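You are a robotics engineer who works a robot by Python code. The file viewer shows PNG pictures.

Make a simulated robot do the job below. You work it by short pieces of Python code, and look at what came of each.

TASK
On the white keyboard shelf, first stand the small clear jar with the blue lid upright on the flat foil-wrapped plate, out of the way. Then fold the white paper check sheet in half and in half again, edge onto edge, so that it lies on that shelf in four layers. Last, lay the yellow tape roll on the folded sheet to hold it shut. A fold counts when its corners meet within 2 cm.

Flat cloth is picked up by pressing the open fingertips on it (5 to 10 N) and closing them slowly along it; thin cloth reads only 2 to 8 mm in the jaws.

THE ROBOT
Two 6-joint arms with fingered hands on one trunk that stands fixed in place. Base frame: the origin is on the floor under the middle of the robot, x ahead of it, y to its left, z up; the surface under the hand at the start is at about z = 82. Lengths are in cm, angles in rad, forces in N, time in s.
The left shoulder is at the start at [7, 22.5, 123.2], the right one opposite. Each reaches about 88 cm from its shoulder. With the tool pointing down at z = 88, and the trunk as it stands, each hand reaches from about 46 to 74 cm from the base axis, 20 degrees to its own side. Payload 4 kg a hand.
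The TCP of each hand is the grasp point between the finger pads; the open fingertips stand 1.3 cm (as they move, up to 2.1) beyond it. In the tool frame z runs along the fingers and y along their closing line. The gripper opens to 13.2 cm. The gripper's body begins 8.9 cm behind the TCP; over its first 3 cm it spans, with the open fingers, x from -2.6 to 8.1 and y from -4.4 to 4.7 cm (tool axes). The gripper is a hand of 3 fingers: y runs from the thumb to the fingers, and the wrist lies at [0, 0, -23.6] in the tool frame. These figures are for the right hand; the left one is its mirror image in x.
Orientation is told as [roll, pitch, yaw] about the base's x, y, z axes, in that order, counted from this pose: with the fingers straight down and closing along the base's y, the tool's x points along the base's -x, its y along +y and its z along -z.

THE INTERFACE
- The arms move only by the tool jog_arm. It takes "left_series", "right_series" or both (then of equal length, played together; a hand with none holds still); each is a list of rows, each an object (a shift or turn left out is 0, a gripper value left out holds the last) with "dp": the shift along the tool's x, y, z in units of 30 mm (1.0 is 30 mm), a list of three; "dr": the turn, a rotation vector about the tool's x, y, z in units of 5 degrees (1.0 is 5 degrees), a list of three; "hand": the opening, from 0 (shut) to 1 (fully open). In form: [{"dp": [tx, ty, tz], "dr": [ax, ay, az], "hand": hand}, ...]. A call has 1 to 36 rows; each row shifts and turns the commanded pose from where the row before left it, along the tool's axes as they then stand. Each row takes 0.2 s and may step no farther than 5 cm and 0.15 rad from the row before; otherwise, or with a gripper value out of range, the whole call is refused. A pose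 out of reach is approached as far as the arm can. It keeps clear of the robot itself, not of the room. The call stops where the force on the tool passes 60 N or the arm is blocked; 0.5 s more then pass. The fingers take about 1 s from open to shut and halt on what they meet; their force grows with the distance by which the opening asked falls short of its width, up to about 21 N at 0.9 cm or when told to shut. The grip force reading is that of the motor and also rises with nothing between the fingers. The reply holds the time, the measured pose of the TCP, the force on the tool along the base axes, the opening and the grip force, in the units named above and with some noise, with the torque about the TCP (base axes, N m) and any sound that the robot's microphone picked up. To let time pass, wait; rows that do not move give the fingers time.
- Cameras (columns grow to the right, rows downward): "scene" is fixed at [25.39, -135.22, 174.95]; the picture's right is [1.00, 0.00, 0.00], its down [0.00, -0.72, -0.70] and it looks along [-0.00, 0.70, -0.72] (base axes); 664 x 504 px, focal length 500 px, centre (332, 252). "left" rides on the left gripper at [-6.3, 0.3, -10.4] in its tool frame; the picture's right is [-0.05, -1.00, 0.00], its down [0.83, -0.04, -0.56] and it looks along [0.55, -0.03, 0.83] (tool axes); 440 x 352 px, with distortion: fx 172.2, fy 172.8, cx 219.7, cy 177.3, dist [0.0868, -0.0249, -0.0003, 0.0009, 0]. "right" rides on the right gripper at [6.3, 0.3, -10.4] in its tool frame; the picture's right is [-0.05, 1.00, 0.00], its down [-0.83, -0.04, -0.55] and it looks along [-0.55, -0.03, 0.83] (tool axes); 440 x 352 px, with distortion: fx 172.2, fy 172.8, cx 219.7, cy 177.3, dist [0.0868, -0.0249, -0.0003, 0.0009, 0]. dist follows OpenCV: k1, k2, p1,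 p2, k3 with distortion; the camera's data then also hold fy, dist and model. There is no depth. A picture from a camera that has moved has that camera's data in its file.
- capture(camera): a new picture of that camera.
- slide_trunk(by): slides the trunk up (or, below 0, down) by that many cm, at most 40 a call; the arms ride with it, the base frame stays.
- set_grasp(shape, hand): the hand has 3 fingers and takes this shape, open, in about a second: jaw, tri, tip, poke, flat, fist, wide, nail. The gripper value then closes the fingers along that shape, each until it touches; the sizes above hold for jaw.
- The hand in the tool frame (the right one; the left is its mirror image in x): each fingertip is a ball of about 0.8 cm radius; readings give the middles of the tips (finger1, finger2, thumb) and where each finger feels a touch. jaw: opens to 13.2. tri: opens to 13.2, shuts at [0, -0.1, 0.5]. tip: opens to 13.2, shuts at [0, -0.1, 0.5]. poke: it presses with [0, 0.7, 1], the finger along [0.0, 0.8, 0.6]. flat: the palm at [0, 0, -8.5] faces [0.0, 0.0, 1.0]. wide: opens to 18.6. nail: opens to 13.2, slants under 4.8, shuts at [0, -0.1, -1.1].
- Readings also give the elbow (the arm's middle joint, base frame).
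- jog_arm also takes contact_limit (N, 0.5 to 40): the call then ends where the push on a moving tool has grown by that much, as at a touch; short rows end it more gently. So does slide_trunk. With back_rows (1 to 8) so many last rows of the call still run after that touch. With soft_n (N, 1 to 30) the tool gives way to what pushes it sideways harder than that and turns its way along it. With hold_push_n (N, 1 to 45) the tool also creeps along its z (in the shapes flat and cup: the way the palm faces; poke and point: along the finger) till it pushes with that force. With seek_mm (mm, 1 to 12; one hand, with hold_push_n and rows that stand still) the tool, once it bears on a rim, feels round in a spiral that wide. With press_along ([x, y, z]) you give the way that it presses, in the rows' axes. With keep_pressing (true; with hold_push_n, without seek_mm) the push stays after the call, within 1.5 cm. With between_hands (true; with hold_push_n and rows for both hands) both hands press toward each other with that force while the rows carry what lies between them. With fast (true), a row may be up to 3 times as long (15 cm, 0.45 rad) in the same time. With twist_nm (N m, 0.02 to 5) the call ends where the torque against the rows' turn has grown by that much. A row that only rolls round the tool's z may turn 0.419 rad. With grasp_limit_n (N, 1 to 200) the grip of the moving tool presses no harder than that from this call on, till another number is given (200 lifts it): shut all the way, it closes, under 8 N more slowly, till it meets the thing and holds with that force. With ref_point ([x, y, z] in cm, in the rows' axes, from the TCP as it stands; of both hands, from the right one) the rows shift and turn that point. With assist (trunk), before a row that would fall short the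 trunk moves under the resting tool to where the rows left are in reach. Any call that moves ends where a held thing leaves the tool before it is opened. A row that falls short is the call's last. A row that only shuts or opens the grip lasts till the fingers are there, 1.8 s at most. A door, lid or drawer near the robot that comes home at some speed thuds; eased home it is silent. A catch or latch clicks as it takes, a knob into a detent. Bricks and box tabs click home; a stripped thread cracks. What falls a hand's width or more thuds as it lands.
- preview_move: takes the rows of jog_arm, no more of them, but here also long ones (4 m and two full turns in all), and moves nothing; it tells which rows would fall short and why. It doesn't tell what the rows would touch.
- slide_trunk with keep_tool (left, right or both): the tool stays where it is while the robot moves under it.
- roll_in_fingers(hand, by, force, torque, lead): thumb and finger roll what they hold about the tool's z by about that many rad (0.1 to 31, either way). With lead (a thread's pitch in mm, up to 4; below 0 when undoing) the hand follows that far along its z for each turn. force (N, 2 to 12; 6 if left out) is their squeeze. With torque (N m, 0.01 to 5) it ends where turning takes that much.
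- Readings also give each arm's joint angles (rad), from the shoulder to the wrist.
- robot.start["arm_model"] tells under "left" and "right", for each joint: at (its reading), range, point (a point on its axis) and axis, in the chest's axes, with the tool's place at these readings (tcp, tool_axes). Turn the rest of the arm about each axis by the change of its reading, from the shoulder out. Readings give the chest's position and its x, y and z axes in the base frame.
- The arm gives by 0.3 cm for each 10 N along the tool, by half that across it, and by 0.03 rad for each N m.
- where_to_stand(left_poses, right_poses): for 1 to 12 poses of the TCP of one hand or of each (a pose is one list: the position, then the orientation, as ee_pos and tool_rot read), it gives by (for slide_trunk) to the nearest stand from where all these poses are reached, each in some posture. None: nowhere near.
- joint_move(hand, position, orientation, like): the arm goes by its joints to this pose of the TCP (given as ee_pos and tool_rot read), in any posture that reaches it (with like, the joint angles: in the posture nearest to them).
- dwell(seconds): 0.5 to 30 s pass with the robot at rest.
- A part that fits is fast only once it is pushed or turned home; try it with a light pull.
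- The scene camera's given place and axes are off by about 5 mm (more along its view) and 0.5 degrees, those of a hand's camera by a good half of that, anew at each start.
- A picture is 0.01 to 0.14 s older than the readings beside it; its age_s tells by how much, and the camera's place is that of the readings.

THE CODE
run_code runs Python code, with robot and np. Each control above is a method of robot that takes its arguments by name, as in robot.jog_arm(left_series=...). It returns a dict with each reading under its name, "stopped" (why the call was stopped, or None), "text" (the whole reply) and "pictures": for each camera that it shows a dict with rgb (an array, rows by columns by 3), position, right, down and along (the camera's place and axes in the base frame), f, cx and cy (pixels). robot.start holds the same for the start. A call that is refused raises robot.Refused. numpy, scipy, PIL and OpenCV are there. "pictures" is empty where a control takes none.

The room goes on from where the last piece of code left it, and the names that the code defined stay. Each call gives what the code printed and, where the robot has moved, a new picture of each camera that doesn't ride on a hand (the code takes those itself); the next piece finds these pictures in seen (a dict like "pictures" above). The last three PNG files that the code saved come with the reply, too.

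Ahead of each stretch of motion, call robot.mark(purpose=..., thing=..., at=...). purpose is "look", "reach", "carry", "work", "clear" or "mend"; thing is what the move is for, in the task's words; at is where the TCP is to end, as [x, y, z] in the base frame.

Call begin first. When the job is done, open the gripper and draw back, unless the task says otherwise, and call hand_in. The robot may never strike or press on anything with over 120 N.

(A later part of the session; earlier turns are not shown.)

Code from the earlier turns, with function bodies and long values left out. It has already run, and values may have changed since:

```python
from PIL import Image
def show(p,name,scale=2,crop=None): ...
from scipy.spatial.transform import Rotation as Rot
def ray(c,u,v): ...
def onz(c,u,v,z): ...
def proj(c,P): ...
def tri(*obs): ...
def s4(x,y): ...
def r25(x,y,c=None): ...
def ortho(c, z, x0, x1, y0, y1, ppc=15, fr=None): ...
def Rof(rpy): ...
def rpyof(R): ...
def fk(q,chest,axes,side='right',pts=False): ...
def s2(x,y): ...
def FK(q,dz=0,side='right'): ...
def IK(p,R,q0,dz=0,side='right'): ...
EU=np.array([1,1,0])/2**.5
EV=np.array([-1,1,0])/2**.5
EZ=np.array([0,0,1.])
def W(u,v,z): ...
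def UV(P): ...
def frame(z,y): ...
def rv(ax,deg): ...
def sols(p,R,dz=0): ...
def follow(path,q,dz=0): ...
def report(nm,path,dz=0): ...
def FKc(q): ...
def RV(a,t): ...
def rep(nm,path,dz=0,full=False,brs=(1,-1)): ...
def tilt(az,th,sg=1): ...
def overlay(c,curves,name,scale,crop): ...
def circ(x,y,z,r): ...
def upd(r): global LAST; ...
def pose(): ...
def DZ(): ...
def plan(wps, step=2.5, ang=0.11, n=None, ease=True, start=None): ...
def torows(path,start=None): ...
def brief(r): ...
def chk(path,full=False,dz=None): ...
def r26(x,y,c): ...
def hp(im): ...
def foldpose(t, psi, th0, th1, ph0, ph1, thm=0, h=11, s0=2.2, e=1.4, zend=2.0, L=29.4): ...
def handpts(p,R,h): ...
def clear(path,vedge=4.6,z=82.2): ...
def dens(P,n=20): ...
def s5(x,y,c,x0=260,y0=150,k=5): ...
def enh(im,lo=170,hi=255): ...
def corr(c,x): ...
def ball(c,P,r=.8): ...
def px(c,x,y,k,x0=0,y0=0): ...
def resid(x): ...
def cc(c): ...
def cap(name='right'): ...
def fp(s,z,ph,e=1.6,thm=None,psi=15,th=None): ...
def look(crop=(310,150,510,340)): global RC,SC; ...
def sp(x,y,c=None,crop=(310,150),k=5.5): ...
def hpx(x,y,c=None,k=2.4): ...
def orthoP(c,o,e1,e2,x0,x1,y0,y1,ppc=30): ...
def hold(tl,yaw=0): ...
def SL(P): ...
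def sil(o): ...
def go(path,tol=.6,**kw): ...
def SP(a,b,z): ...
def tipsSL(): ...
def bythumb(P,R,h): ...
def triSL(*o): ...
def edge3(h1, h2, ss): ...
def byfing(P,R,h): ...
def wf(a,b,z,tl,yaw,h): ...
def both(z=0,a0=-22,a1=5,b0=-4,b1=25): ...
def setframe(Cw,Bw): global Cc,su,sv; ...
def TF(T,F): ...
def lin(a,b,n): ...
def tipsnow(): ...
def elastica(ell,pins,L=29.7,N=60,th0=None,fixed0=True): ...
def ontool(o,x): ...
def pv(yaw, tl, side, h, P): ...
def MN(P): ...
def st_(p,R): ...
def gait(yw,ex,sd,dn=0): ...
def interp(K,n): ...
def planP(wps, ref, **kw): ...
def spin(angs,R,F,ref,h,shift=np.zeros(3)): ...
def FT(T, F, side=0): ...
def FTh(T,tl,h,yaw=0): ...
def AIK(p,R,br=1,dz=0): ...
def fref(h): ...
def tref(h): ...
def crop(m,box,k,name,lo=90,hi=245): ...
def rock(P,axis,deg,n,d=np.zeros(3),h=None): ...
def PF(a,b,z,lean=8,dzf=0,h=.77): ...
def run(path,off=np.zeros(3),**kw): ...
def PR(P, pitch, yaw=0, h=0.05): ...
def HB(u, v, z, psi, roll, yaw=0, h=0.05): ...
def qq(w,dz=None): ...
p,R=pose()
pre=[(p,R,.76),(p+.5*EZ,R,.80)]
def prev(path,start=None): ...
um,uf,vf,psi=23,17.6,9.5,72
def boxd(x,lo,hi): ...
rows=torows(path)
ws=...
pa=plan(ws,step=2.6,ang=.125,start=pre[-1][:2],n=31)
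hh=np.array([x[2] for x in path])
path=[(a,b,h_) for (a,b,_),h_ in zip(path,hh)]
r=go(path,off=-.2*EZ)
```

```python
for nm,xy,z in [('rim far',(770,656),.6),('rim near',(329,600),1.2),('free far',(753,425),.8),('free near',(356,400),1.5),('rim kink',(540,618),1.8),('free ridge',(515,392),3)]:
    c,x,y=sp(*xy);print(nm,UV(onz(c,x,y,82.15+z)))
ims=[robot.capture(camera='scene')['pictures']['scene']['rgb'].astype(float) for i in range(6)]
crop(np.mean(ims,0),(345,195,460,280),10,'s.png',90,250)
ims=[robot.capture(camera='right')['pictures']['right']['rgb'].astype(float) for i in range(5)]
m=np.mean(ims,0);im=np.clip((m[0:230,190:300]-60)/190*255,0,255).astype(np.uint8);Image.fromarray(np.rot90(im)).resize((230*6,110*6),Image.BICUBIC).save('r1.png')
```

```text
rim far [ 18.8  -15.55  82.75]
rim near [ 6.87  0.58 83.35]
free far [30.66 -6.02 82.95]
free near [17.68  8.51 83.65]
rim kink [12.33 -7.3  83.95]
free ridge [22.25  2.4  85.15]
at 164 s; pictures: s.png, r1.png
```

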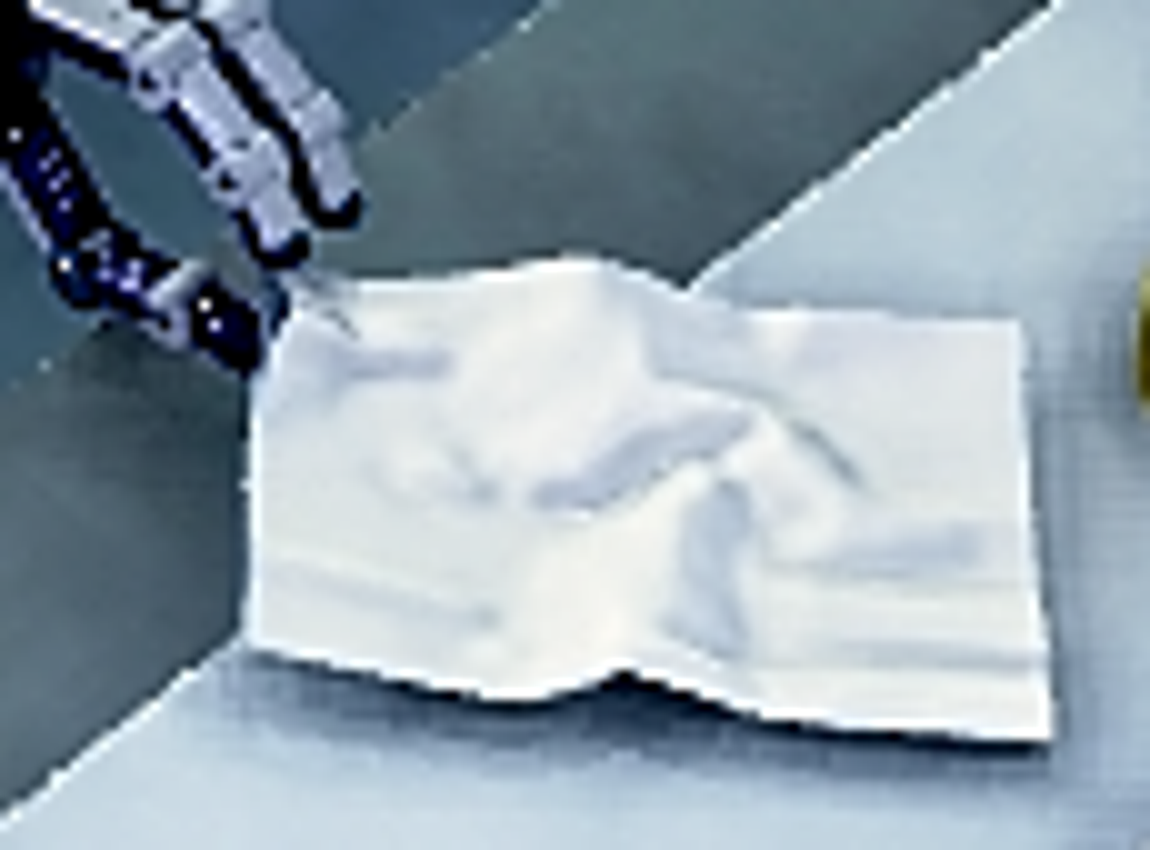

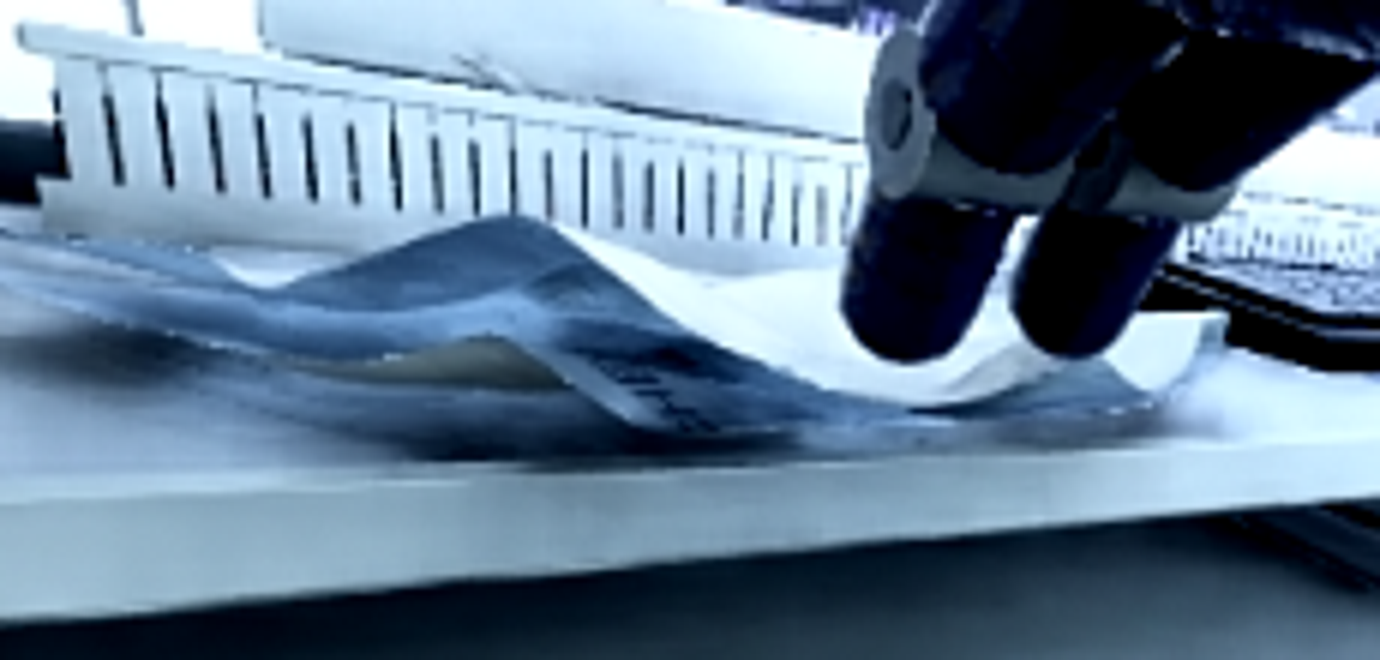

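```python
for psi in (72,80):
  for yaw in (0,10,20,30,37):
    print(psi,yaw,qq(HB(14.5,3.2,.6,psi,180,yaw)),'|',qq(HB(16,3.2,.6,psi,180,yaw)))
# profile of the near edge: rays from the hand camera against the edge's vertical plane
A_=W(6.87,.58,82.15);B_=W(17.68,8.51,82.15);e_=(B_-A_)/np.linalg.norm(B_-A_);n_=np.cross(EZ,e_)
def onpl(c,x,y,P0,n):
    o,d=ray(c,x,y);return o+d*((P0-o)@n)/(d@n)
for nm,(X,Y) in dict(a=(915,413),b=(1000,385),c=(1080,355),d=(1150,405),e=(1200,360),f=(1222,315),g=(1000,425),h=(870,420)).items():
    y=X/6;x=190+110-Y/6
    P=onpl(RC,x-.5,y-.5,A_,n_);print(nm,UV(P),round((P-A_)@e_,1))
```

```text
72 0 [1.52 0.18 2.21 0.59 1.85 0.41] m0.16 [ 25.31  10.67 116.03] | [1.53 0.11 2.2  0.65 1.8  0.42] m0.21 [ 27.2   11.97 116.58]
72 10 [1.48 0.39 2.23 0.22 1.99 0.2 ] m0.01 [ 19.17   7.55 115.09] | [1.49 0.31 2.22 0.3  1.96 0.24] m0.05 [ 21.52   8.54 115.47]
72 20 [ 1.47  0.64  2.22 -0.23  2.   -0.09] m0.01 [ 11.45   5.44 115.33] | [ 1.48  0.56  2.22 -0.14  2.   -0.04] m0.01 [ 14.15   5.91 115.43]
72 30 [ 1.51  0.91  2.19 -0.66  1.83 -0.35] m0.17 [  2.83   5.21 116.74] | [ 1.51  0.82  2.19 -0.58  1.87 -0.31] m0.14 [  5.76   4.98 116.57]
72 37 [ 1.57  1.12  2.15 -0.92  1.62 -0.47] m0.36 [ -3.5    6.58 118.06] | [ 1.56  1.02  2.16 -0.84  1.68 -0.44] m0.32 [ -0.35   5.68 117.79]
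80 0 [1.41 0.12 2.11 0.71 1.94 0.46] m0.06 [ 26.33  12.29 112.85] | [1.43 0.06 2.1  0.76 1.9  0.46] m0.10 [ 27.89  13.39 113.39]
80 10 [1.37 0.3  2.13 0.35 2.1  0.31] m-0.10 [ 21.21   9.4  111.79] | [1.39 0.24 2.12 0.42 2.07 0.33] m-0.07 [ 23.1  10.3 112.2]
80 20 [ 1.35  0.51  2.12 -0.09  2.16  0.05] m-0.15 [ 14.94   7.03 111.77] | [ 1.37  0.44  2.12 -0.02  2.15  0.09] m-0.14 [ 17.04   7.59 111.96]
80 30 [ 1.36  0.72  2.09 -0.54  2.08 -0.2 ] m-0.07 [  8.23   5.74 112.88] | [ 1.37  0.66  2.09 -0.46  2.09 -0.17] m-0.08 [ 10.37   5.89 112.85]
80 37 [ 1.38  0.87  2.05 -0.8   1.95 -0.31] m0.06 [  3.68   5.6  114.14] | [ 1.39  0.81  2.06 -0.74  1.97 -0.29] m0.04 [  5.76   5.47 113.99]
a [19.46  9.82 84.91] 15.6
b [17.68  8.51 84.91] 13.4
c [15.29  6.76 84.95] 10.4
d [11.51  3.98 83.42] 5.8
e [ 8.34  1.66 83.86] 1.8
f [ 7.03  0.7  84.77] 0.2
g [17.56  8.42 84.36] 13.3
h [20.2  10.36 85.  ] 16.5
at 164 s; pictures: none, as the robot has not moved
```

```python
def hr(X,Y): return (RC,190+110-Y/6-.5,X/6-.5)
def sr(X,Y): return (SC,345+X/10-.5,195+Y/10-.5)
for nm,a,b in [('rim near',sr(245,645),hr(1222,315)),('A',sr(290,290),hr(1080,355)),('ridge',sr(585,258),hr(515,215)),('mid near',sr(250,440),hr(1150,405)),('dent',sr(370,283),hr(915,413))]:
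    P,e=tri(a,b);print(nm,UV(P),e)
c=RC;print(UV(c['position']))
```

```text
rim near [ 5.93 -0.25 84.59] [0.17, 0.17]
A [15.83  7.39 85.11] [0.08, 0.08]
ridge [22.04  2.24 85.76] [0.17, 0.17]
mid near [12.23  5.14 83.67] [0.18, 0.18]
dent [18.16  6.7  84.19] [0.24, 0.24]
[24.27 19.48 87.52]
at 164 s; pictures: none, as the robot has not moved
```

```python
ws=[HB(17.2,9.7,2.0,71,-180,2,.42),HB(13.6,7.6,2.0,66,-180,18,.42),HB(12.4,5.6,1.8,67,-180,32,.42),HB(13.7,3.45,1.4,68,-180,35,.42)]
path=[(a,b,.42) for a,b,_ in plan(ws,step=1.4,ang=.08)];chk(path);prev(path)
print(np.round(handpts(*path[-1]),1))
```

```text
rows 12 margin -0.09@4 top elbow uvz [ -6.05   7.54 118.54] end q [ 1.82  1.57  2.23 -1.03  1.21 -0.75]
every row is in reach
[[15.7  2.7 86.7  0.8]
 [15.2  3.4 88.5  0.9]
 [14.   5.1 89.4  1.1]
 [10.9  9.5 90.1  1.2]
 [13.8  1.3 86.7  0.8]
 [13.2  2.  88.5  0.9]
 [12.   3.7 89.4  1.1]
 [ 9.   8.1 90.1  1.2]
 [13.2  4.2 80.   0.8]
 [12.1  5.7 79.4  0.9]
 [10.9  7.5 80.2  1.1]
 [ 8.4 11.  83.4  1.2]
 [13.6 15.8 87.7  2.5]]
at 164 s; pictures: scene
```

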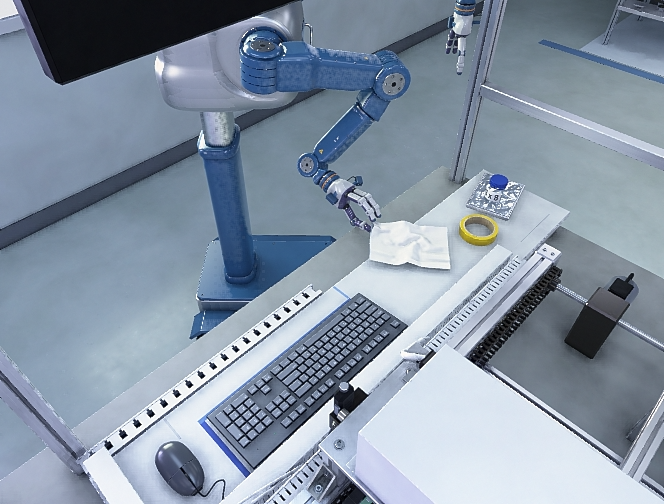

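```python
for yf,ps in [(28,69),(30,72)]:
    ws=[HB(17.2,9.7,2.0,71,-180,2,.42),HB(14.4,7.6,2.0,68,-180,14,.42),HB(13.0,5.4,1.8,ps-1,-180,yf-4,.42),HB(13.75,3.45,1.4,ps,-180,yf,.42)]
    path=[(a,b,.42) for a,b,_ in plan(ws,step=1.3,ang=.07)];chk(path,full=True);prev(path)
```

```text
[[  1.49  -0.26   2.28   0.99   1.72   0.67   0.14  34.82  21.25 115.26]
 [  1.49  -0.19   2.32   0.89   1.79   0.65   0.19  33.57  19.26 115.18]
 [  1.46  -0.02   2.35   0.68   1.94   0.55   0.07  29.92  15.   114.37]
 [  1.46   0.2    2.37   0.4    2.06   0.37  -0.05  24.41  10.52 114.16]
 [  1.46   0.43   2.37   0.08   2.1    0.13  -0.09  17.87   7.14 114.68]
 [  1.48   0.66   2.36  -0.23   2.05  -0.12  -0.05  10.94   5.32 115.61]
 [  1.52   0.88   2.33  -0.51   1.93  -0.33   0.08   4.01   5.04 116.97]
 [  1.56   1.01   2.3   -0.65   1.8   -0.44   0.2   -0.21   5.63 117.91]
 [  1.59   1.06   2.27  -0.7    1.73  -0.46   0.24  -1.5    5.91 118.4 ]
 [  1.6    1.07   2.26  -0.71   1.71  -0.47   0.25  -1.73   5.96 118.53]]
rows 10 margin -0.09@4 top elbow uvz [ -1.73   5.96 118.53] end q [ 1.6   1.07  2.26 -0.71  1.71 -0.47]
every row is in reach
[[  1.49  -0.27   2.27   0.99   1.72   0.66   0.14  34.84  21.29 115.23]
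 [  1.49  -0.21   2.32   0.91   1.78   0.65   0.2   33.86  19.65 115.28]
 [  1.47  -0.04   2.34   0.72   1.92   0.57   0.09  30.51  15.6  114.46]
 [  1.46   0.17   2.36   0.45   2.04   0.4   -0.03  25.32  11.13 114.15]
 [  1.46   0.39   2.37   0.14   2.09   0.17  -0.09  19.1    7.63 114.59]
 [  1.46   0.57   2.35  -0.13   2.1   -0.03  -0.09  13.62   5.93 114.76]
 [  1.46   0.74   2.32  -0.38   2.05  -0.21  -0.04   8.34   5.17 115.36]
 [  1.48   0.89   2.29  -0.58   1.95  -0.34   0.05   3.58   5.21 116.16]
 [  1.51   0.98   2.25  -0.7    1.86  -0.41   0.15   0.76   5.54 116.93]
 [  1.53   1.01   2.23  -0.74   1.8   -0.42   0.21  -0.2    5.69 117.41]
 [  1.54   1.02   2.22  -0.75   1.78  -0.43   0.22  -0.42   5.72 117.55]]
rows 11 margin -0.09@5 top elbow uvz [ -0.42   5.72 117.55] end q [ 1.54  1.02  2.22 -0.75  1.78 -0.43]
right hand would fall short: row 6 (row 6: joint 5 at its end (1 is at the shoulder); short by 0.9 cm and 0.07 rad; another posture of the arm reaches the last pose; with assist the robot looks for a place from which the rows are in reach)
at 164 s; pictures: scene
```

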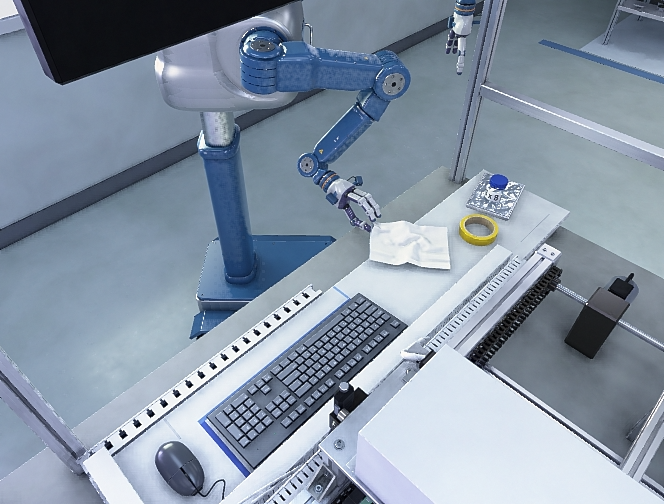

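```python
ws=[HB(17.2,9.5,2.1,68,-180,2,.42),HB(14.8,7.0,2.1,62,-180,14,.42),HB(13.4,5.0,1.9,64,-180,24,.42),HB(13.75,3.45,1.45,68,-180,28,.42)]
path=[(a,b,.42) for a,b,_ in plan(ws,step=1.3,ang=.07)];chk(path);prev(path)
robot.mark(purpose='reach',thing='white paper check sheet',at=list(np.round(path[-1][0],1)))
r=go(path);p,R=pose();print([UV(p+R@np.array(t)) for t in r['right_fingertips']]);look()
```

```text
rows 11 margin 0.05@4 top elbow uvz [ -3.96   6.63 119.28] end q [ 1.63  1.12  2.27 -0.73  1.66 -0.5 ]
every row is in reach
t 167.1 stop None p [ 37.53 -41.63  83.52] uvz [13.58  3.49 83.52] rot [1.187, -0.006, -1.866] F [0.8, 0.7, 0.1] w 5.52 gf 0.1 q [1.625, 1.108, 0.0, 2.269, -0.724, 1.669, -0.504] chest z 121.49
[array([15.49,  2.44, 86.52]), array([13.45,  1.32, 86.68]), array([13.09,  4.42, 80.  ])]
at 167 s; pictures: scene, r1.png, s.png
```

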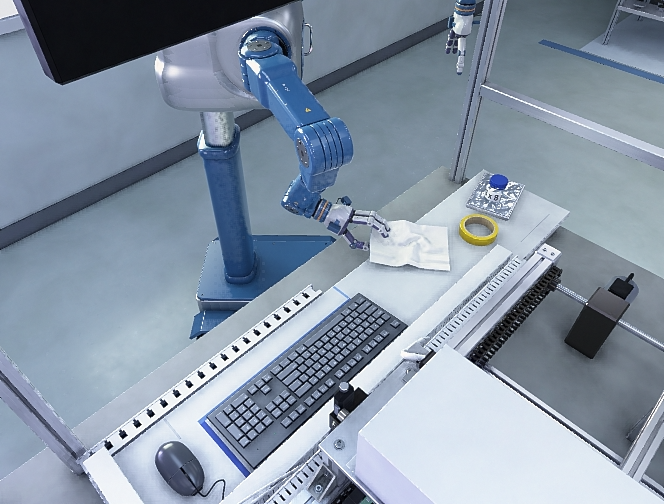

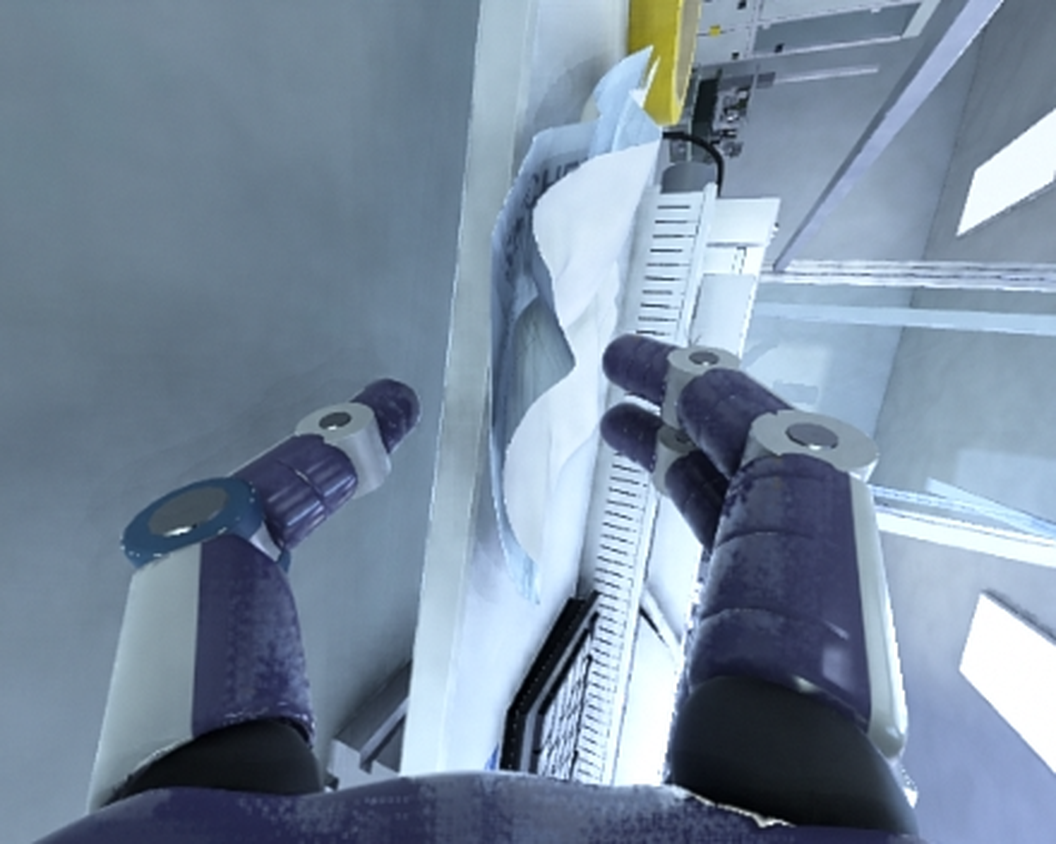

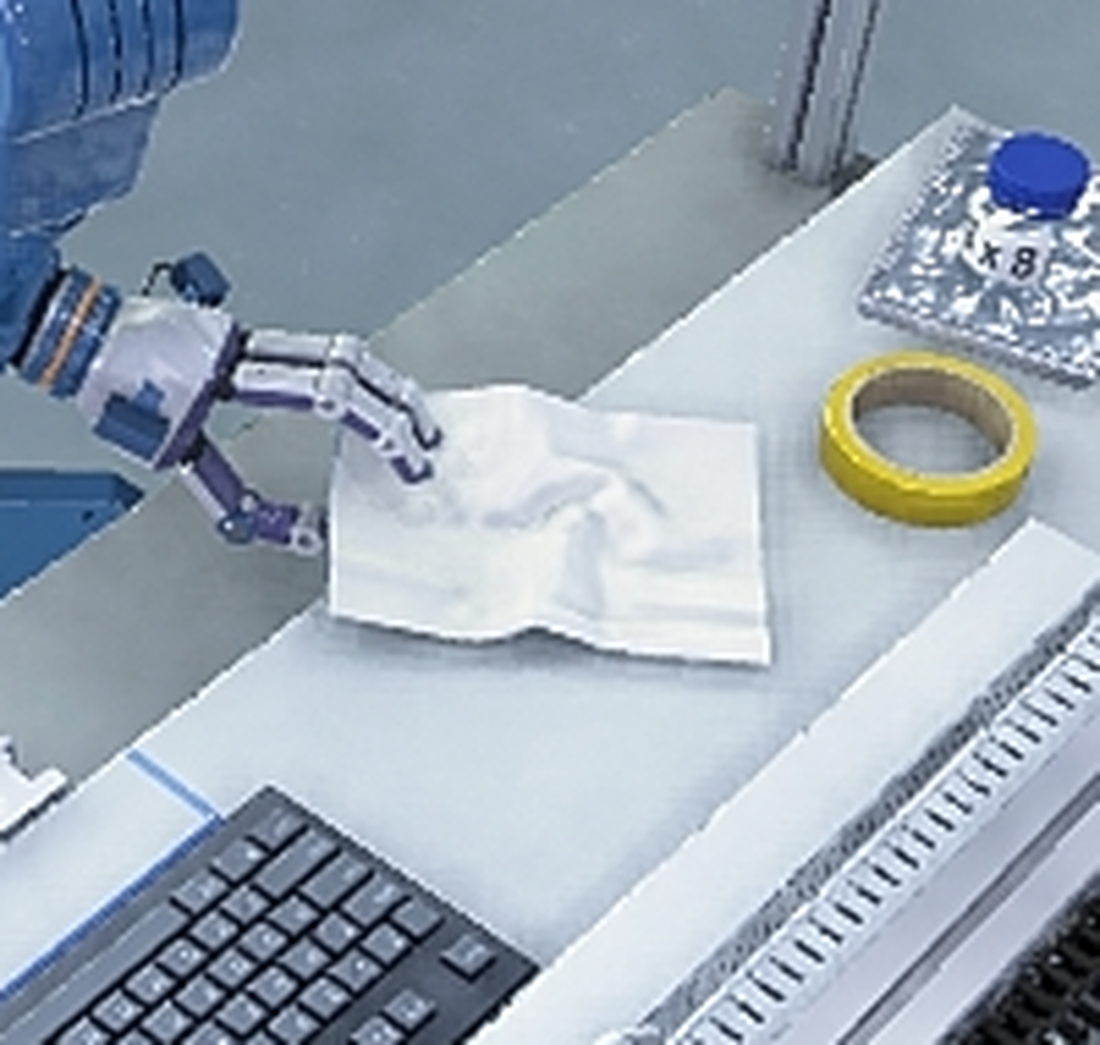

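```python
p,R=pose();d=rv(EZ,28)@(-EV)
tgt=p+.65*d-.2*EZ
path=[(p+(tgt-p)*k,R,h) for k,h in [(.3,.34),(.65,.26),(1,.18),(1,.10),(1,0),(1,0)]]
robot.mark(purpose='reach',thing='white paper check sheet',at=list(np.round(tgt,1)))
r=run(path,grasp_limit_n=4);print(r['right_fingertips']);print([l for l in r['text'].split('\n') if 'touch' in l or 'feel' in l]);look()
```

```text
t 169.9 stop None p [ 38.2  -41.71  83.35] uvz [13.99  2.96 83.35] rot [1.187, -0.006, -1.866] F [-0.5, 0.0, 0.4] w 0.0 gf 2.9 q [1.627, 1.075, 0.0, 2.255, -0.695, 1.67, -0.478] chest z 121.49
[[1.21, 0.54, 0.64], [-1.2, 0.58, 0.72], [-0.04, -0.84, 0.61]]
[]
at 170 s; pictures: scene, r1.png, s.png
```

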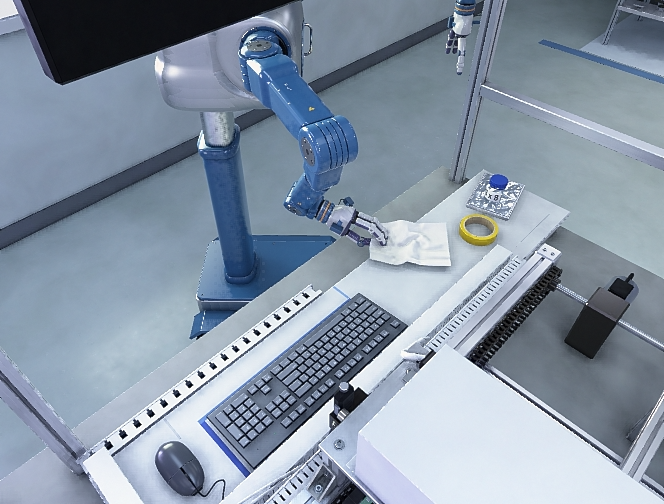

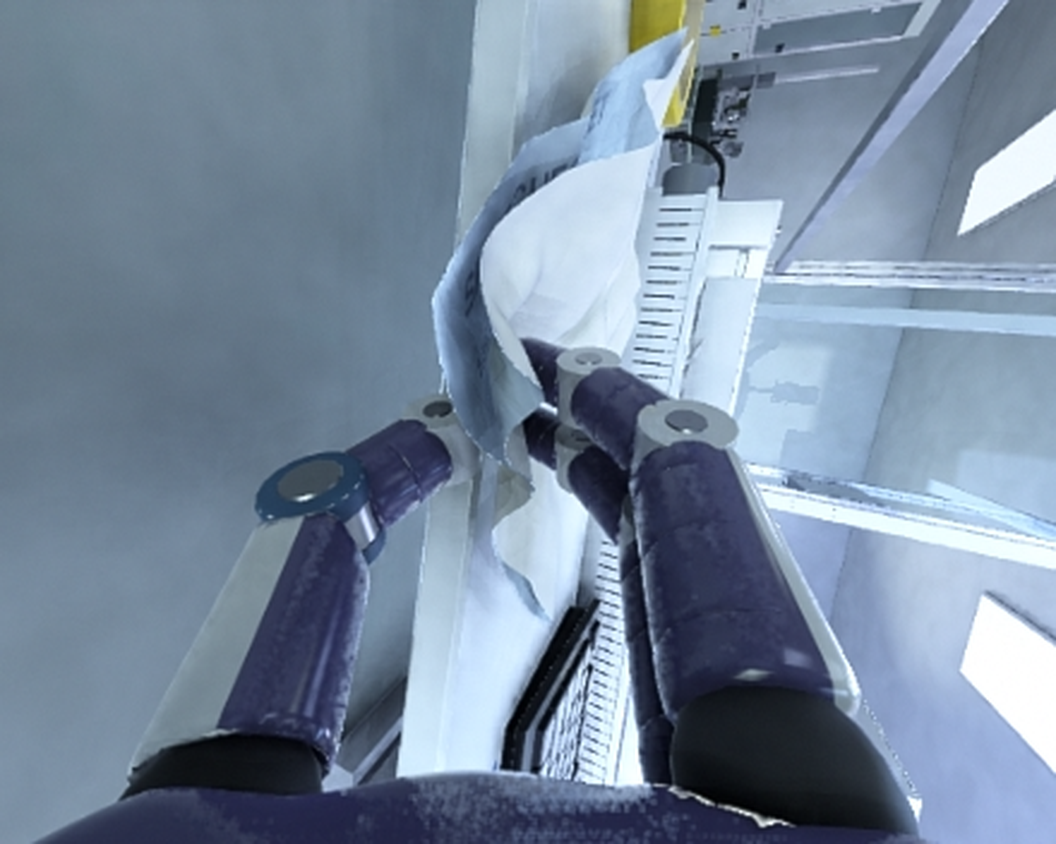

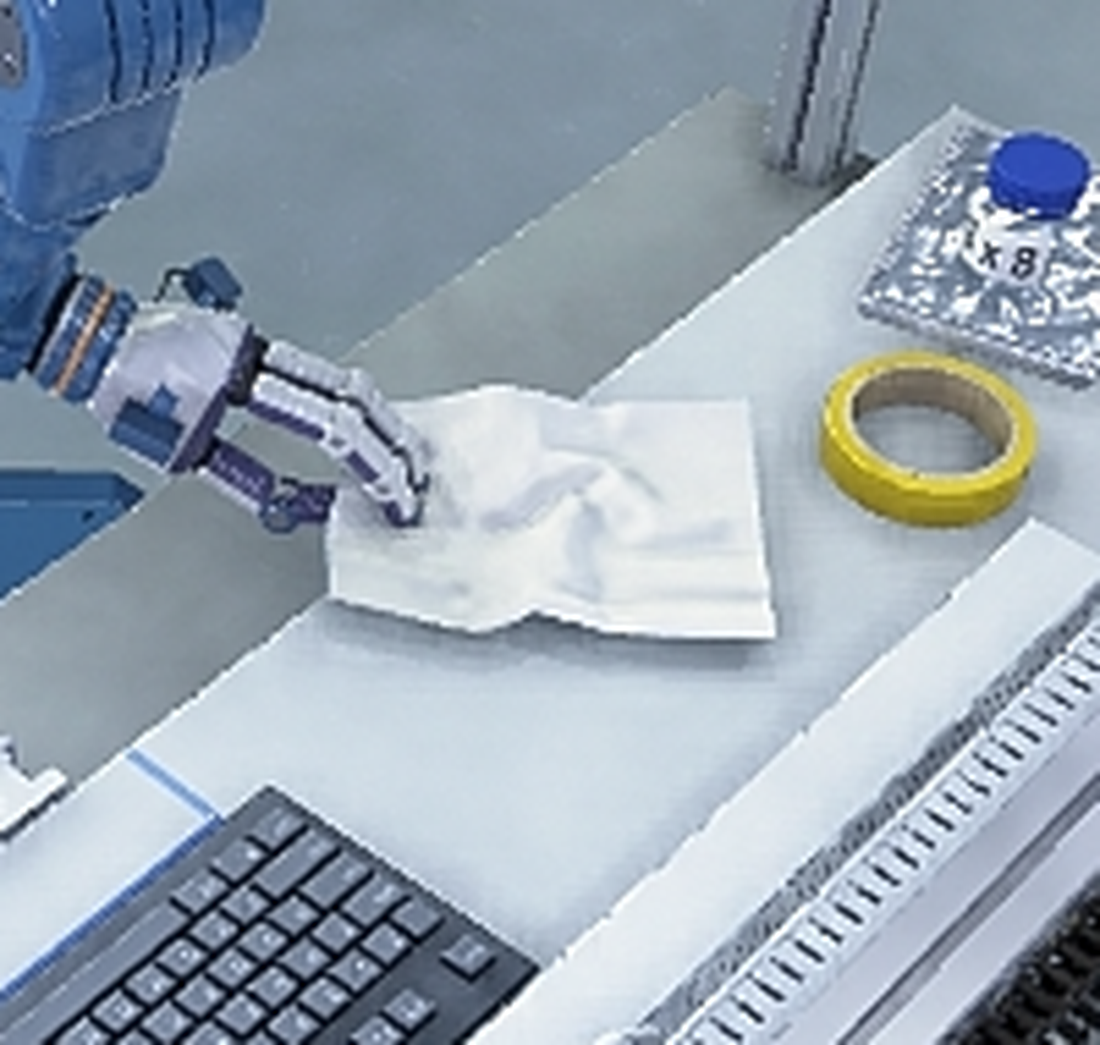

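```python
PK=np.array([[-4.4,0,18.6],[10.4,0,15.8],[-8.7,0,-1],[5.8,0,-3.2]])
def pk(x,up=0):
    Q=Rot.from_rotvec([-np.radians(up),0,0]).as_matrix()
    return np.array([UV(x[0]+x[1]@Q@k) for k in PK])
cands={'a':[HB(18,1.5,6,62,-175,16,0),HB(24,-1,11.5,62,-130,6,0),HB(25,-2.5,13.5,58,-70,6,0),HB(22,-4,14.5,46,0,10,0)],
'b':[HB(19,1,6,62,-175,12,0),HB(24,-2,12,60,-130,2,0),HB(24,-3.5,14,56,-70,2,0),HB(21,-4.5,14.5,46,0,8,0)]}
for k,ws in cands.items():
    path=plan(ws,step=2.6,ang=.13,n=33);print(k);chk(path);prev(path)
    for x in path[::3]+[path[-1]]:
        o=AIK(x[0],x[1],1,DZ());print(np.round(o[0],2),round(o[1],2),UV(o[2]),np.round(pk(x)[:2]-[0,0,82.15],1).tolist())
```

```text
a
rows 33 margin 0.05@7 top elbow uvz [ 12.62  11.84 141.07] end q [2.63 1.   2.42 0.56 1.13 2.21]
every row is in reach
[ 1.64  1.09  2.27 -0.69  1.66 -0.49] 0.25 [ -2.31   6.09 119.15] [[18.2, -14.4, -5.6], [30.1, -5.2, -4.6]]
[ 1.8   1.04  2.38 -0.47  1.65 -0.47] 0.14 [ -0.81   5.59 121.75] [[18.4, -15.0, -4.1], [31.2, -7.4, -2.4]]
[ 1.97  0.69  2.46  0.01  1.67 -0.03] 0.06 [  9.85   5.33 127.74] [[19.3, -15.7, -2.0], [33.0, -11.2, 2.3]]
[2.08 0.34 2.45 0.35 1.54 0.57] 0.06 [ 19.46   9.32 132.94] [[21.6, -16.1, -0.5], [34.0, -15.2, 8.0]]
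[2.17 0.18 2.42 0.53 1.37 1.  ] 0.09 [ 23.11  12.97 136.19] [[23.0, -16.0, -0.2], [32.1, -18.3, 11.6]]
[2.23 0.19 2.42 0.55 1.29 1.34] 0.1 [ 22.15  13.51 137.95] [[25.0, -15.9, -0.3], [29.0, -20.2, 13.5]]
[2.28 0.23 2.41 0.54 1.24 1.67] 0.1 [ 20.48  13.38 139.14] [[27.0, -15.9, -0.1], [25.4, -21.3, 13.8]]
[2.34 0.29 2.41 0.55 1.17 1.97] 0.1 [ 18.03  13.07 140.35] [[28.3, -15.7, 0.2], [21.3, -21.2, 12.3]]
[2.43 0.45 2.41 0.56 1.1  2.17] 0.1 [ 12.62  11.84 141.07] [[28.8, -15.7, 0.5], [17.5, -20.2, 9.3]]
[2.53 0.71 2.42 0.56 1.09 2.25] 0.1 [  4.1   10.2  139.35] [[28.9, -16.0, 1.1], [14.8, -18.5, 5.9]]
[2.61 0.94 2.42 0.56 1.11 2.22] 0.09 [ -2.47   9.74 136.02] [[28.7, -16.3, 1.5], [13.9, -17.3, 3.9]]
[2.63 1.   2.42 0.56 1.13 2.21] 0.09 [ -3.91   9.75 134.99] [[28.7, -16.4, 1.6], [13.7, -17.0, 3.5]]
b
rows 33 margin 0.08@7 top elbow uvz [ 12.3   11.76 141.06] end q [2.66 1.08 2.41 0.57 1.17 2.14]
every row is in reach
[ 1.64  1.08  2.26 -0.69  1.67 -0.48] 0.25 [ -2.08   6.02 119.12] [[18.2, -14.4, -5.6], [30.1, -5.3, -4.6]]
[ 1.76  0.91  2.36 -0.38  1.72 -0.36] 0.15 [  3.26   4.82 121.7 ] [[18.5, -15.3, -4.3], [31.4, -7.8, -2.6]]
[1.96 0.51 2.43 0.19 1.64 0.11] 0.08 [ 15.5    6.56 128.77] [[18.7, -16.1, -2.3], [32.8, -12.4, 1.6]]
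[2.11 0.28 2.42 0.46 1.44 0.58] 0.1 [ 21.08  10.68 134.21] [[20.6, -16.7, -0.6], [33.3, -16.6, 7.5]]
[2.22 0.16 2.39 0.62 1.26 0.95] 0.12 [ 23.12  13.95 137.66] [[21.8, -16.5, -0.2], [31.1, -19.6, 11.2]]
[2.28 0.18 2.39 0.63 1.2  1.27] 0.12 [ 21.66  14.18 139.26] [[23.4, -16.3, -0.2], [27.6, -21.2, 13.3]]
[2.33 0.25 2.39 0.62 1.17 1.58] 0.12 [ 19.14  13.53 140.26] [[25.0, -16.4, -0.1], [23.5, -22.1, 13.8]]
[2.39 0.35 2.39 0.62 1.13 1.86] 0.12 [ 15.8   12.59 140.89] [[26.3, -16.5, 0.2], [19.4, -22.0, 12.3]]
[2.46 0.52 2.39 0.61 1.09 2.07] 0.12 [ 10.06  11.25 140.85] [[27.0, -16.5, 0.4], [15.6, -20.7, 9.3]]
[2.56 0.79 2.4  0.59 1.11 2.17] 0.11 [  1.78   9.92 138.36] [[27.3, -16.8, 1.0], [13.2, -18.8, 5.9]]
[2.64 1.02 2.41 0.57 1.16 2.16] 0.1 [ -4.56   9.74 134.41] [[27.3, -17.1, 1.5], [12.4, -17.5, 3.9]]
[2.66 1.08 2.41 0.57 1.17 2.14] 0.1 [ -5.96   9.83 133.2 ] [[27.2, -17.1, 1.6], [12.3, -17.2, 3.5]]
at 171 s; pictures: scene
```

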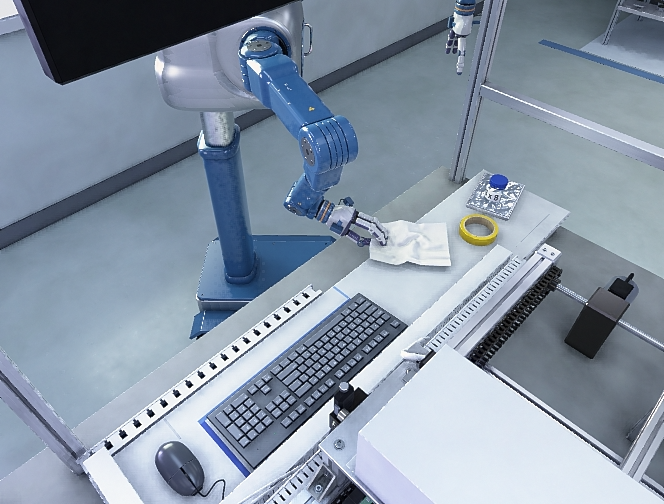

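```python
ws=[HB(16.5,2.2,4,64,-180,20,0),HB(21.5,0,9.5,63,-160,8,0)]
path=plan(ws,step=1.8,ang=.09);chk(path);prev(path)
robot.mark(purpose='carry',thing='white paper check sheet',at=list(np.round(path[-1][0],1)))
r=go(path);look()
```

```text
rows 10 margin 0.06@7 top elbow uvz [ 19.52   8.95 131.95] end q [2.04 0.35 2.45 0.36 1.57 0.36]
every row is in reach
t 173.4 stop None p [ 45.8  -38.56  91.87] uvz [21.6  -0.18 91.87] rot [1.068, 0.31, -2.385] F [-0.1, 0.8, 0.3] w 0.0 gf 2.8 q [2.054, 0.361, 0.0, 2.45, 0.358, 1.562, 0.351] chest z 121.49
at 174 s; pictures: scene, r1.png, s.png
```

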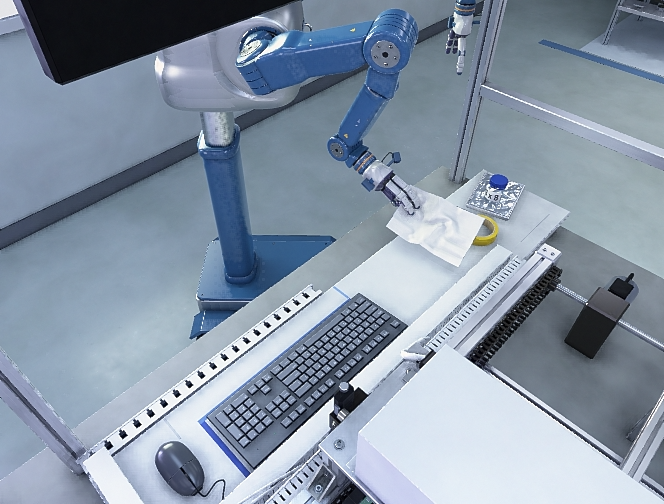

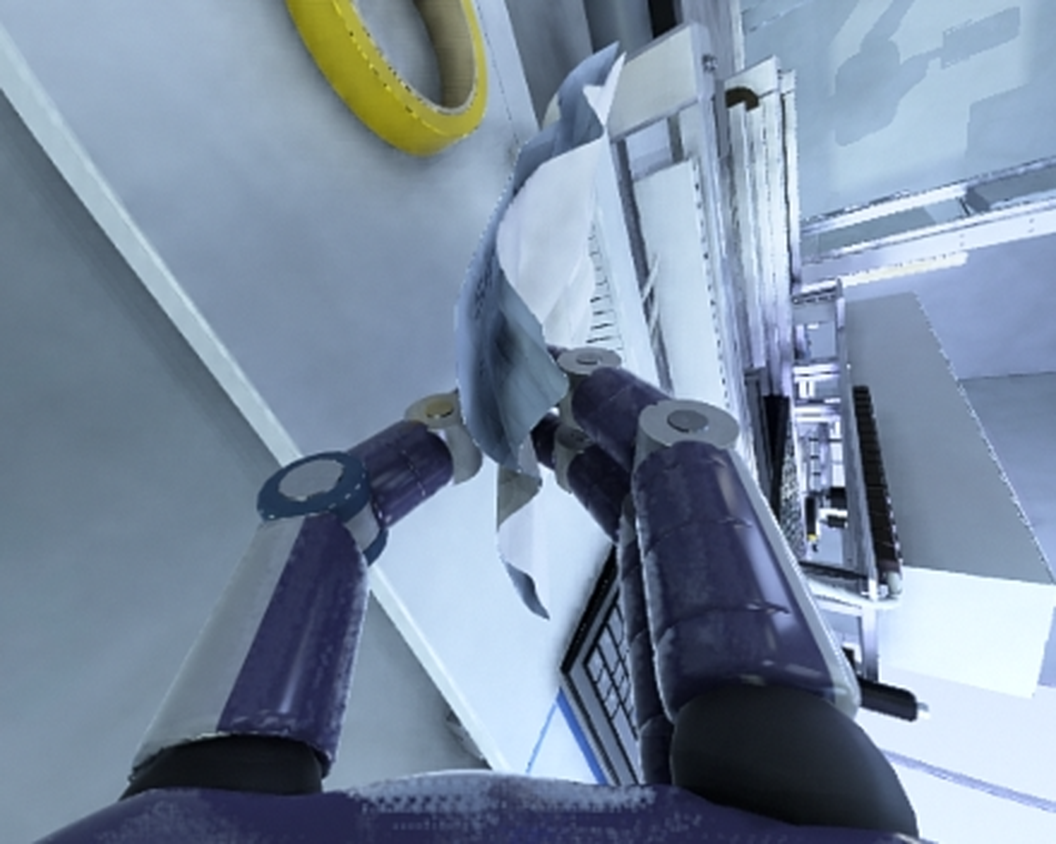

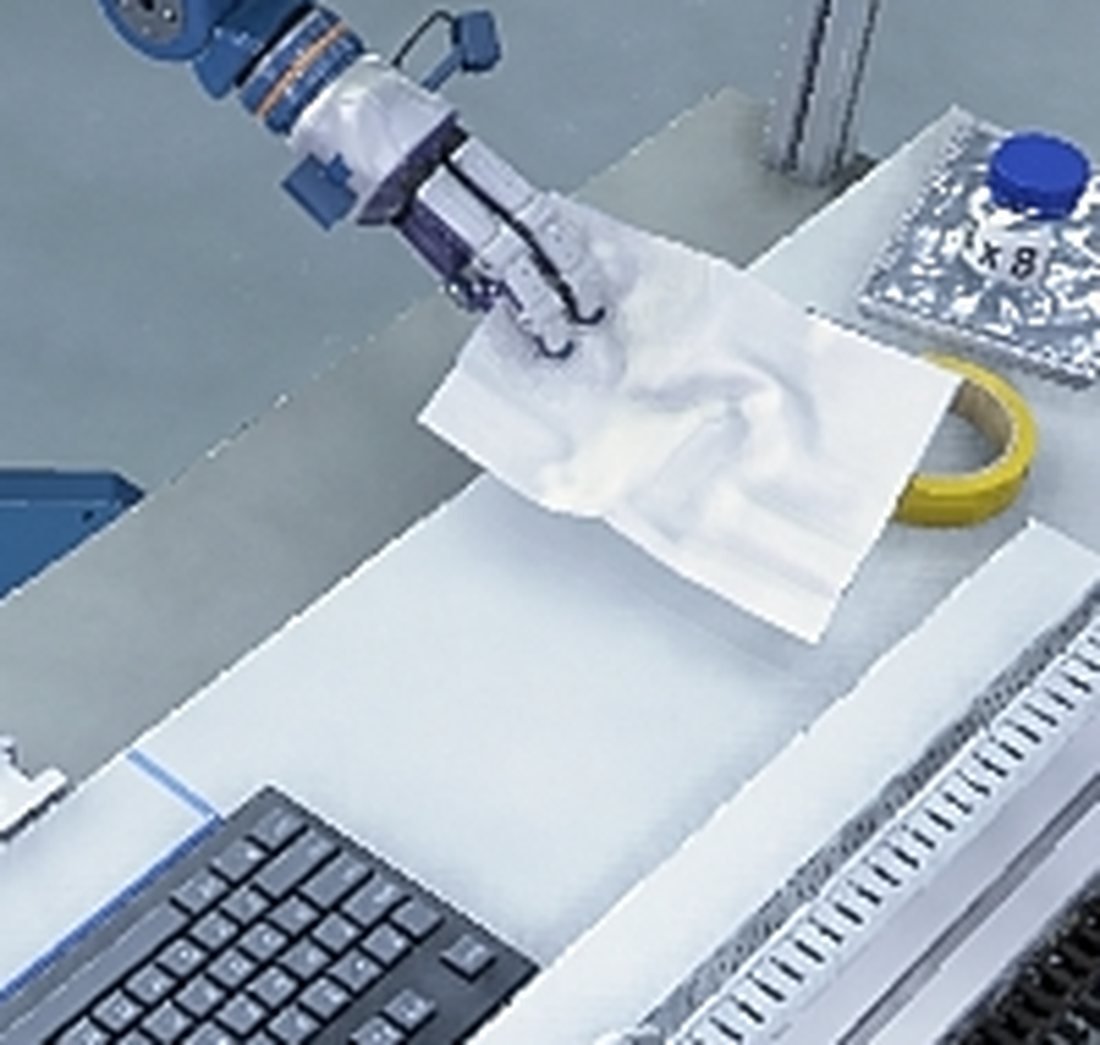

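```python
p,R=pose()
Pf,e=tri(sp(962,380),hpx(621,50));print(UV(Pf),R.T@(Pf-p),e)
Pn,e=tri(sp(418,417),hpx(549,617));print(UV(Pn),R.T@(Pn-p),e)
o,d=ray(*sp(818,644))
for z in np.arange(82,90,1.):
    P=o+d*(z-o[2])/d[2];print(z,UV(P),np.round(R.T@(P-p),1),round(np.linalg.norm(P-Pf),1),round(np.linalg.norm(P-Pn),1))
```

```text
[ 30.67 -15.66  92.08] [ 9.12  4.96 14.63] [0.04, 0.04]
[12.9   1.02 90.51] [-8.73  0.74 -1.49] [0.07, 0.07]
82.0 [ 21.62 -16.36  82.  ] [-2.5 -0.6 18.8] 13.6 21.2
83.0 [ 20.72 -16.77  83.  ] [-3.1  0.7 18.6] 13.5 20.8
84.0 [ 19.83 -17.17  84.  ] [-3.6  2.  18.3] 13.6 20.5
85.0 [ 18.94 -17.58  85.  ] [-4.1  3.3 18.1] 13.8 20.3
86.0 [ 18.05 -17.98  86.  ] [-4.7  4.5 17.9] 14.2 20.2
87.0 [ 17.15 -18.39  87.  ] [-5.2  5.8 17.7] 14.7 20.2
88.0 [ 16.26 -18.79  88.  ] [-5.7  7.1 17.5] 15.3 20.2
89.0 [ 15.37 -19.19  89.  ] [-6.3  8.4 17.3] 16.0 20.4
at 174 s; pictures: none, as the robot has not moved
```

```python
PK=np.array([[-5.2,6.3,17.5],[9.1,5.8,14.4],[-8.7,.7,-1.5],[5.8,0,-3.2]])
cands={'a':[HB(21,-3,12,62,-120,0,0),HB(20.5,-5,14.5,60,-65,0,0),HB(20.5,-6.5,15,57,0,8,0)],
'b':[HB(22,-2,12,62,-120,-2,0),HB(21.5,-4.5,14,61,-65,-2,0),HB(21,-6.5,14.5,58,0,6,0)]}
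for k,ws in cands.items():
    path=plan(ws,step=2.6,ang=.13,n=28);print(k);chk(path);prev(path)
    for x in path[::3]:
        o=AIK(x[0],x[1],1,DZ());print(np.round(o[0],2),round(o[1],2),UV(o[2]),np.round(pk(x)[:2]-[0,0,82.15],1).tolist())
```

```text
a
rows 28 margin 0.06@0 top elbow uvz [ 10.41   9.29 137.88] end q [2.54 1.09 2.41 0.3  1.31 2.28]
every row is in reach
[2.06 0.36 2.45 0.36 1.55 0.36] 0.06 [ 19.16   8.99 132.44] [[16.9, -18.4, 5.3], [30.3, -16.0, 10.8]]
[2.09 0.36 2.44 0.4  1.53 0.5 ] 0.07 [ 18.96   9.2  133.17] [[15.6, -18.6, 4.9], [28.3, -17.5, 12.2]]
[2.15 0.36 2.42 0.47 1.46 0.8 ] 0.09 [ 18.46   9.74 134.81] [[13.7, -18.3, 3.7], [23.8, -19.8, 14.2]]
[2.22 0.39 2.41 0.52 1.4  1.09] 0.1 [ 16.88   9.99 136.44] [[13.1, -17.6, 2.0], [19.0, -21.0, 14.9]]
[2.29 0.48 2.41 0.51 1.38 1.36] 0.1 [ 13.5    9.57 137.45] [[14.2, -17.0, 0.6], [15.0, -21.2, 14.6]]
[2.35 0.57 2.41 0.49 1.36 1.63] 0.1 [ 10.41   9.29 137.88] [[16.4, -16.5, -0.4], [11.9, -20.6, 12.9]]
[2.41 0.7  2.41 0.45 1.34 1.87] 0.1 [  5.87   8.79 137.29] [[19.6, -16.2, -1.3], [10.4, -19.5, 9.5]]
[2.47 0.88 2.41 0.38 1.32 2.07] 0.1 [  0.41   8.54 135.35] [[23.4, -16.2, -1.2], [10.7, -18.1, 5.9]]
[2.53 1.04 2.41 0.32 1.31 2.23] 0.1 [ -3.88   8.74 132.78] [[26.3, -16.7, -0.3], [12.1, -17.0, 3.1]]
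[2.54 1.09 2.41 0.3  1.31 2.28] 0.1 [ -5.24   8.9  131.72] [[27.2, -16.9, 0.2], [12.7, -16.6, 2.3]]
b
rows 28 margin 0.06@0 top elbow uvz [ 14.24  10.46 138.6 ] end q [2.44 0.86 2.39 0.34 1.31 2.53]
every row is in reach
[2.06 0.35 2.45 0.37 1.55 0.36] 0.06 [ 19.29   9.05 132.45] [[16.9, -18.4, 5.3], [30.3, -15.9, 10.8]]
[2.08 0.3  2.44 0.44 1.52 0.55] 0.07 [ 20.79  10.11 133.31] [[15.8, -18.2, 5.0], [28.5, -17.1, 12.2]]
[2.14 0.21 2.42 0.58 1.42 0.9 ] 0.1 [ 22.72  12.14 135.2 ] [[14.1, -17.4, 3.8], [24.3, -19.0, 14.2]]
[2.2  0.19 2.4  0.66 1.33 1.22] 0.11 [ 22.54  13.11 136.99] [[13.6, -16.4, 2.0], [19.6, -19.9, 14.9]]
[2.25 0.27 2.4  0.63 1.32 1.51] 0.12 [ 19.79  12.19 137.99] [[14.9, -16.0, 0.5], [15.7, -20.2, 14.5]]
[2.29 0.36 2.39 0.6  1.32 1.8 ] 0.12 [ 16.91  11.26 138.5 ] [[17.0, -16.1, -0.7], [12.4, -19.8, 12.7]]
[2.34 0.49 2.39 0.54 1.31 2.06] 0.12 [ 12.52  10.02 138.53] [[20.1, -16.1, -1.7], [10.9, -18.9, 9.3]]
[2.39 0.67 2.39 0.45 1.3  2.29] 0.12 [  7.1    8.92 137.57] [[23.7, -16.4, -1.5], [11.0, -17.8, 5.6]]
[2.43 0.81 2.39 0.37 1.3  2.47] 0.12 [  2.72   8.39 135.96] [[26.5, -17.1, -0.6], [12.3, -16.8, 2.8]]
[2.44 0.86 2.39 0.34 1.31 2.53] 0.12 [  1.3    8.3  135.26] [[27.4, -17.4, -0.1], [12.9, -16.5, 2.0]]
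at 174 s; pictures: scene
```

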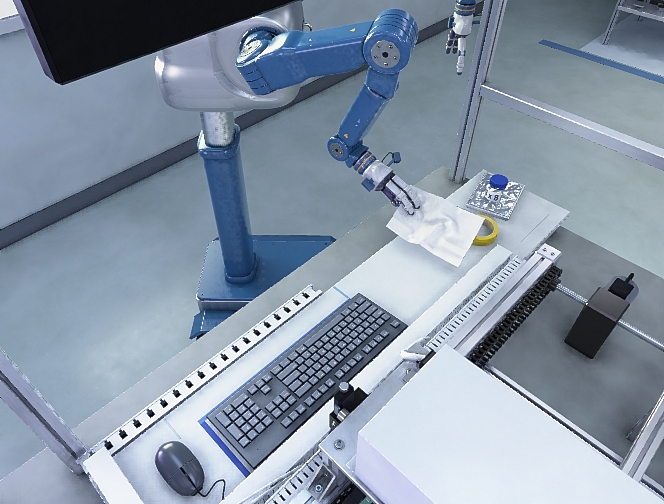

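```python
ws=[HB(21.3,-3.3,13,63,-120,0,0),HB(21,-5.8,15.8,62,-65,0,0),HB(21,-7.5,15.6,59,0,6,0)]
path=plan(ws,step=2.6,ang=.13,n=28);chk(path)
t=robot.preview_move(right_series=torows(path))['text'].split('\n')[0];print(t)
print([np.round(pk(x)[0]-[0,0,82.15],1).tolist() for x in path[::3]])
if 'every row' in t:
    robot.mark(purpose='carry',thing='white paper check sheet',at=list(np.round(path[-1][0],1)))
    r=go(path);look()
```

```text
rows 28 margin 0.06@0 top elbow uvz [ 10.55   9.75 138.61] end q [2.49 0.91 2.38 0.34 1.3  2.46]
every row is in reach
[[16.9, -18.4, 5.4], [15.7, -18.7, 5.3], [13.9, -18.6, 4.6], [13.4, -18.2, 3.4], [14.7, -17.9, 2.3], [17.0, -17.8, 1.3], [20.2, -17.7, 0.1], [23.7, -17.9, 0.1], [26.5, -18.4, 0.8], [27.4, -18.6, 1.2]]
t 180.1 stop None p [ 50.43 -44.12  97.5 ] uvz [20.94 -7.39 97.5 ] rot [-1.035, 0.002, 0.887] F [-0.3, 0.3, -0.5] w 0.0 gf 3.0 q [2.464, 0.883, 0.0, 2.382, 0.333, 1.312, 2.492] chest z 121.49
at 180 s; pictures: scene, r1.png, s.png
```

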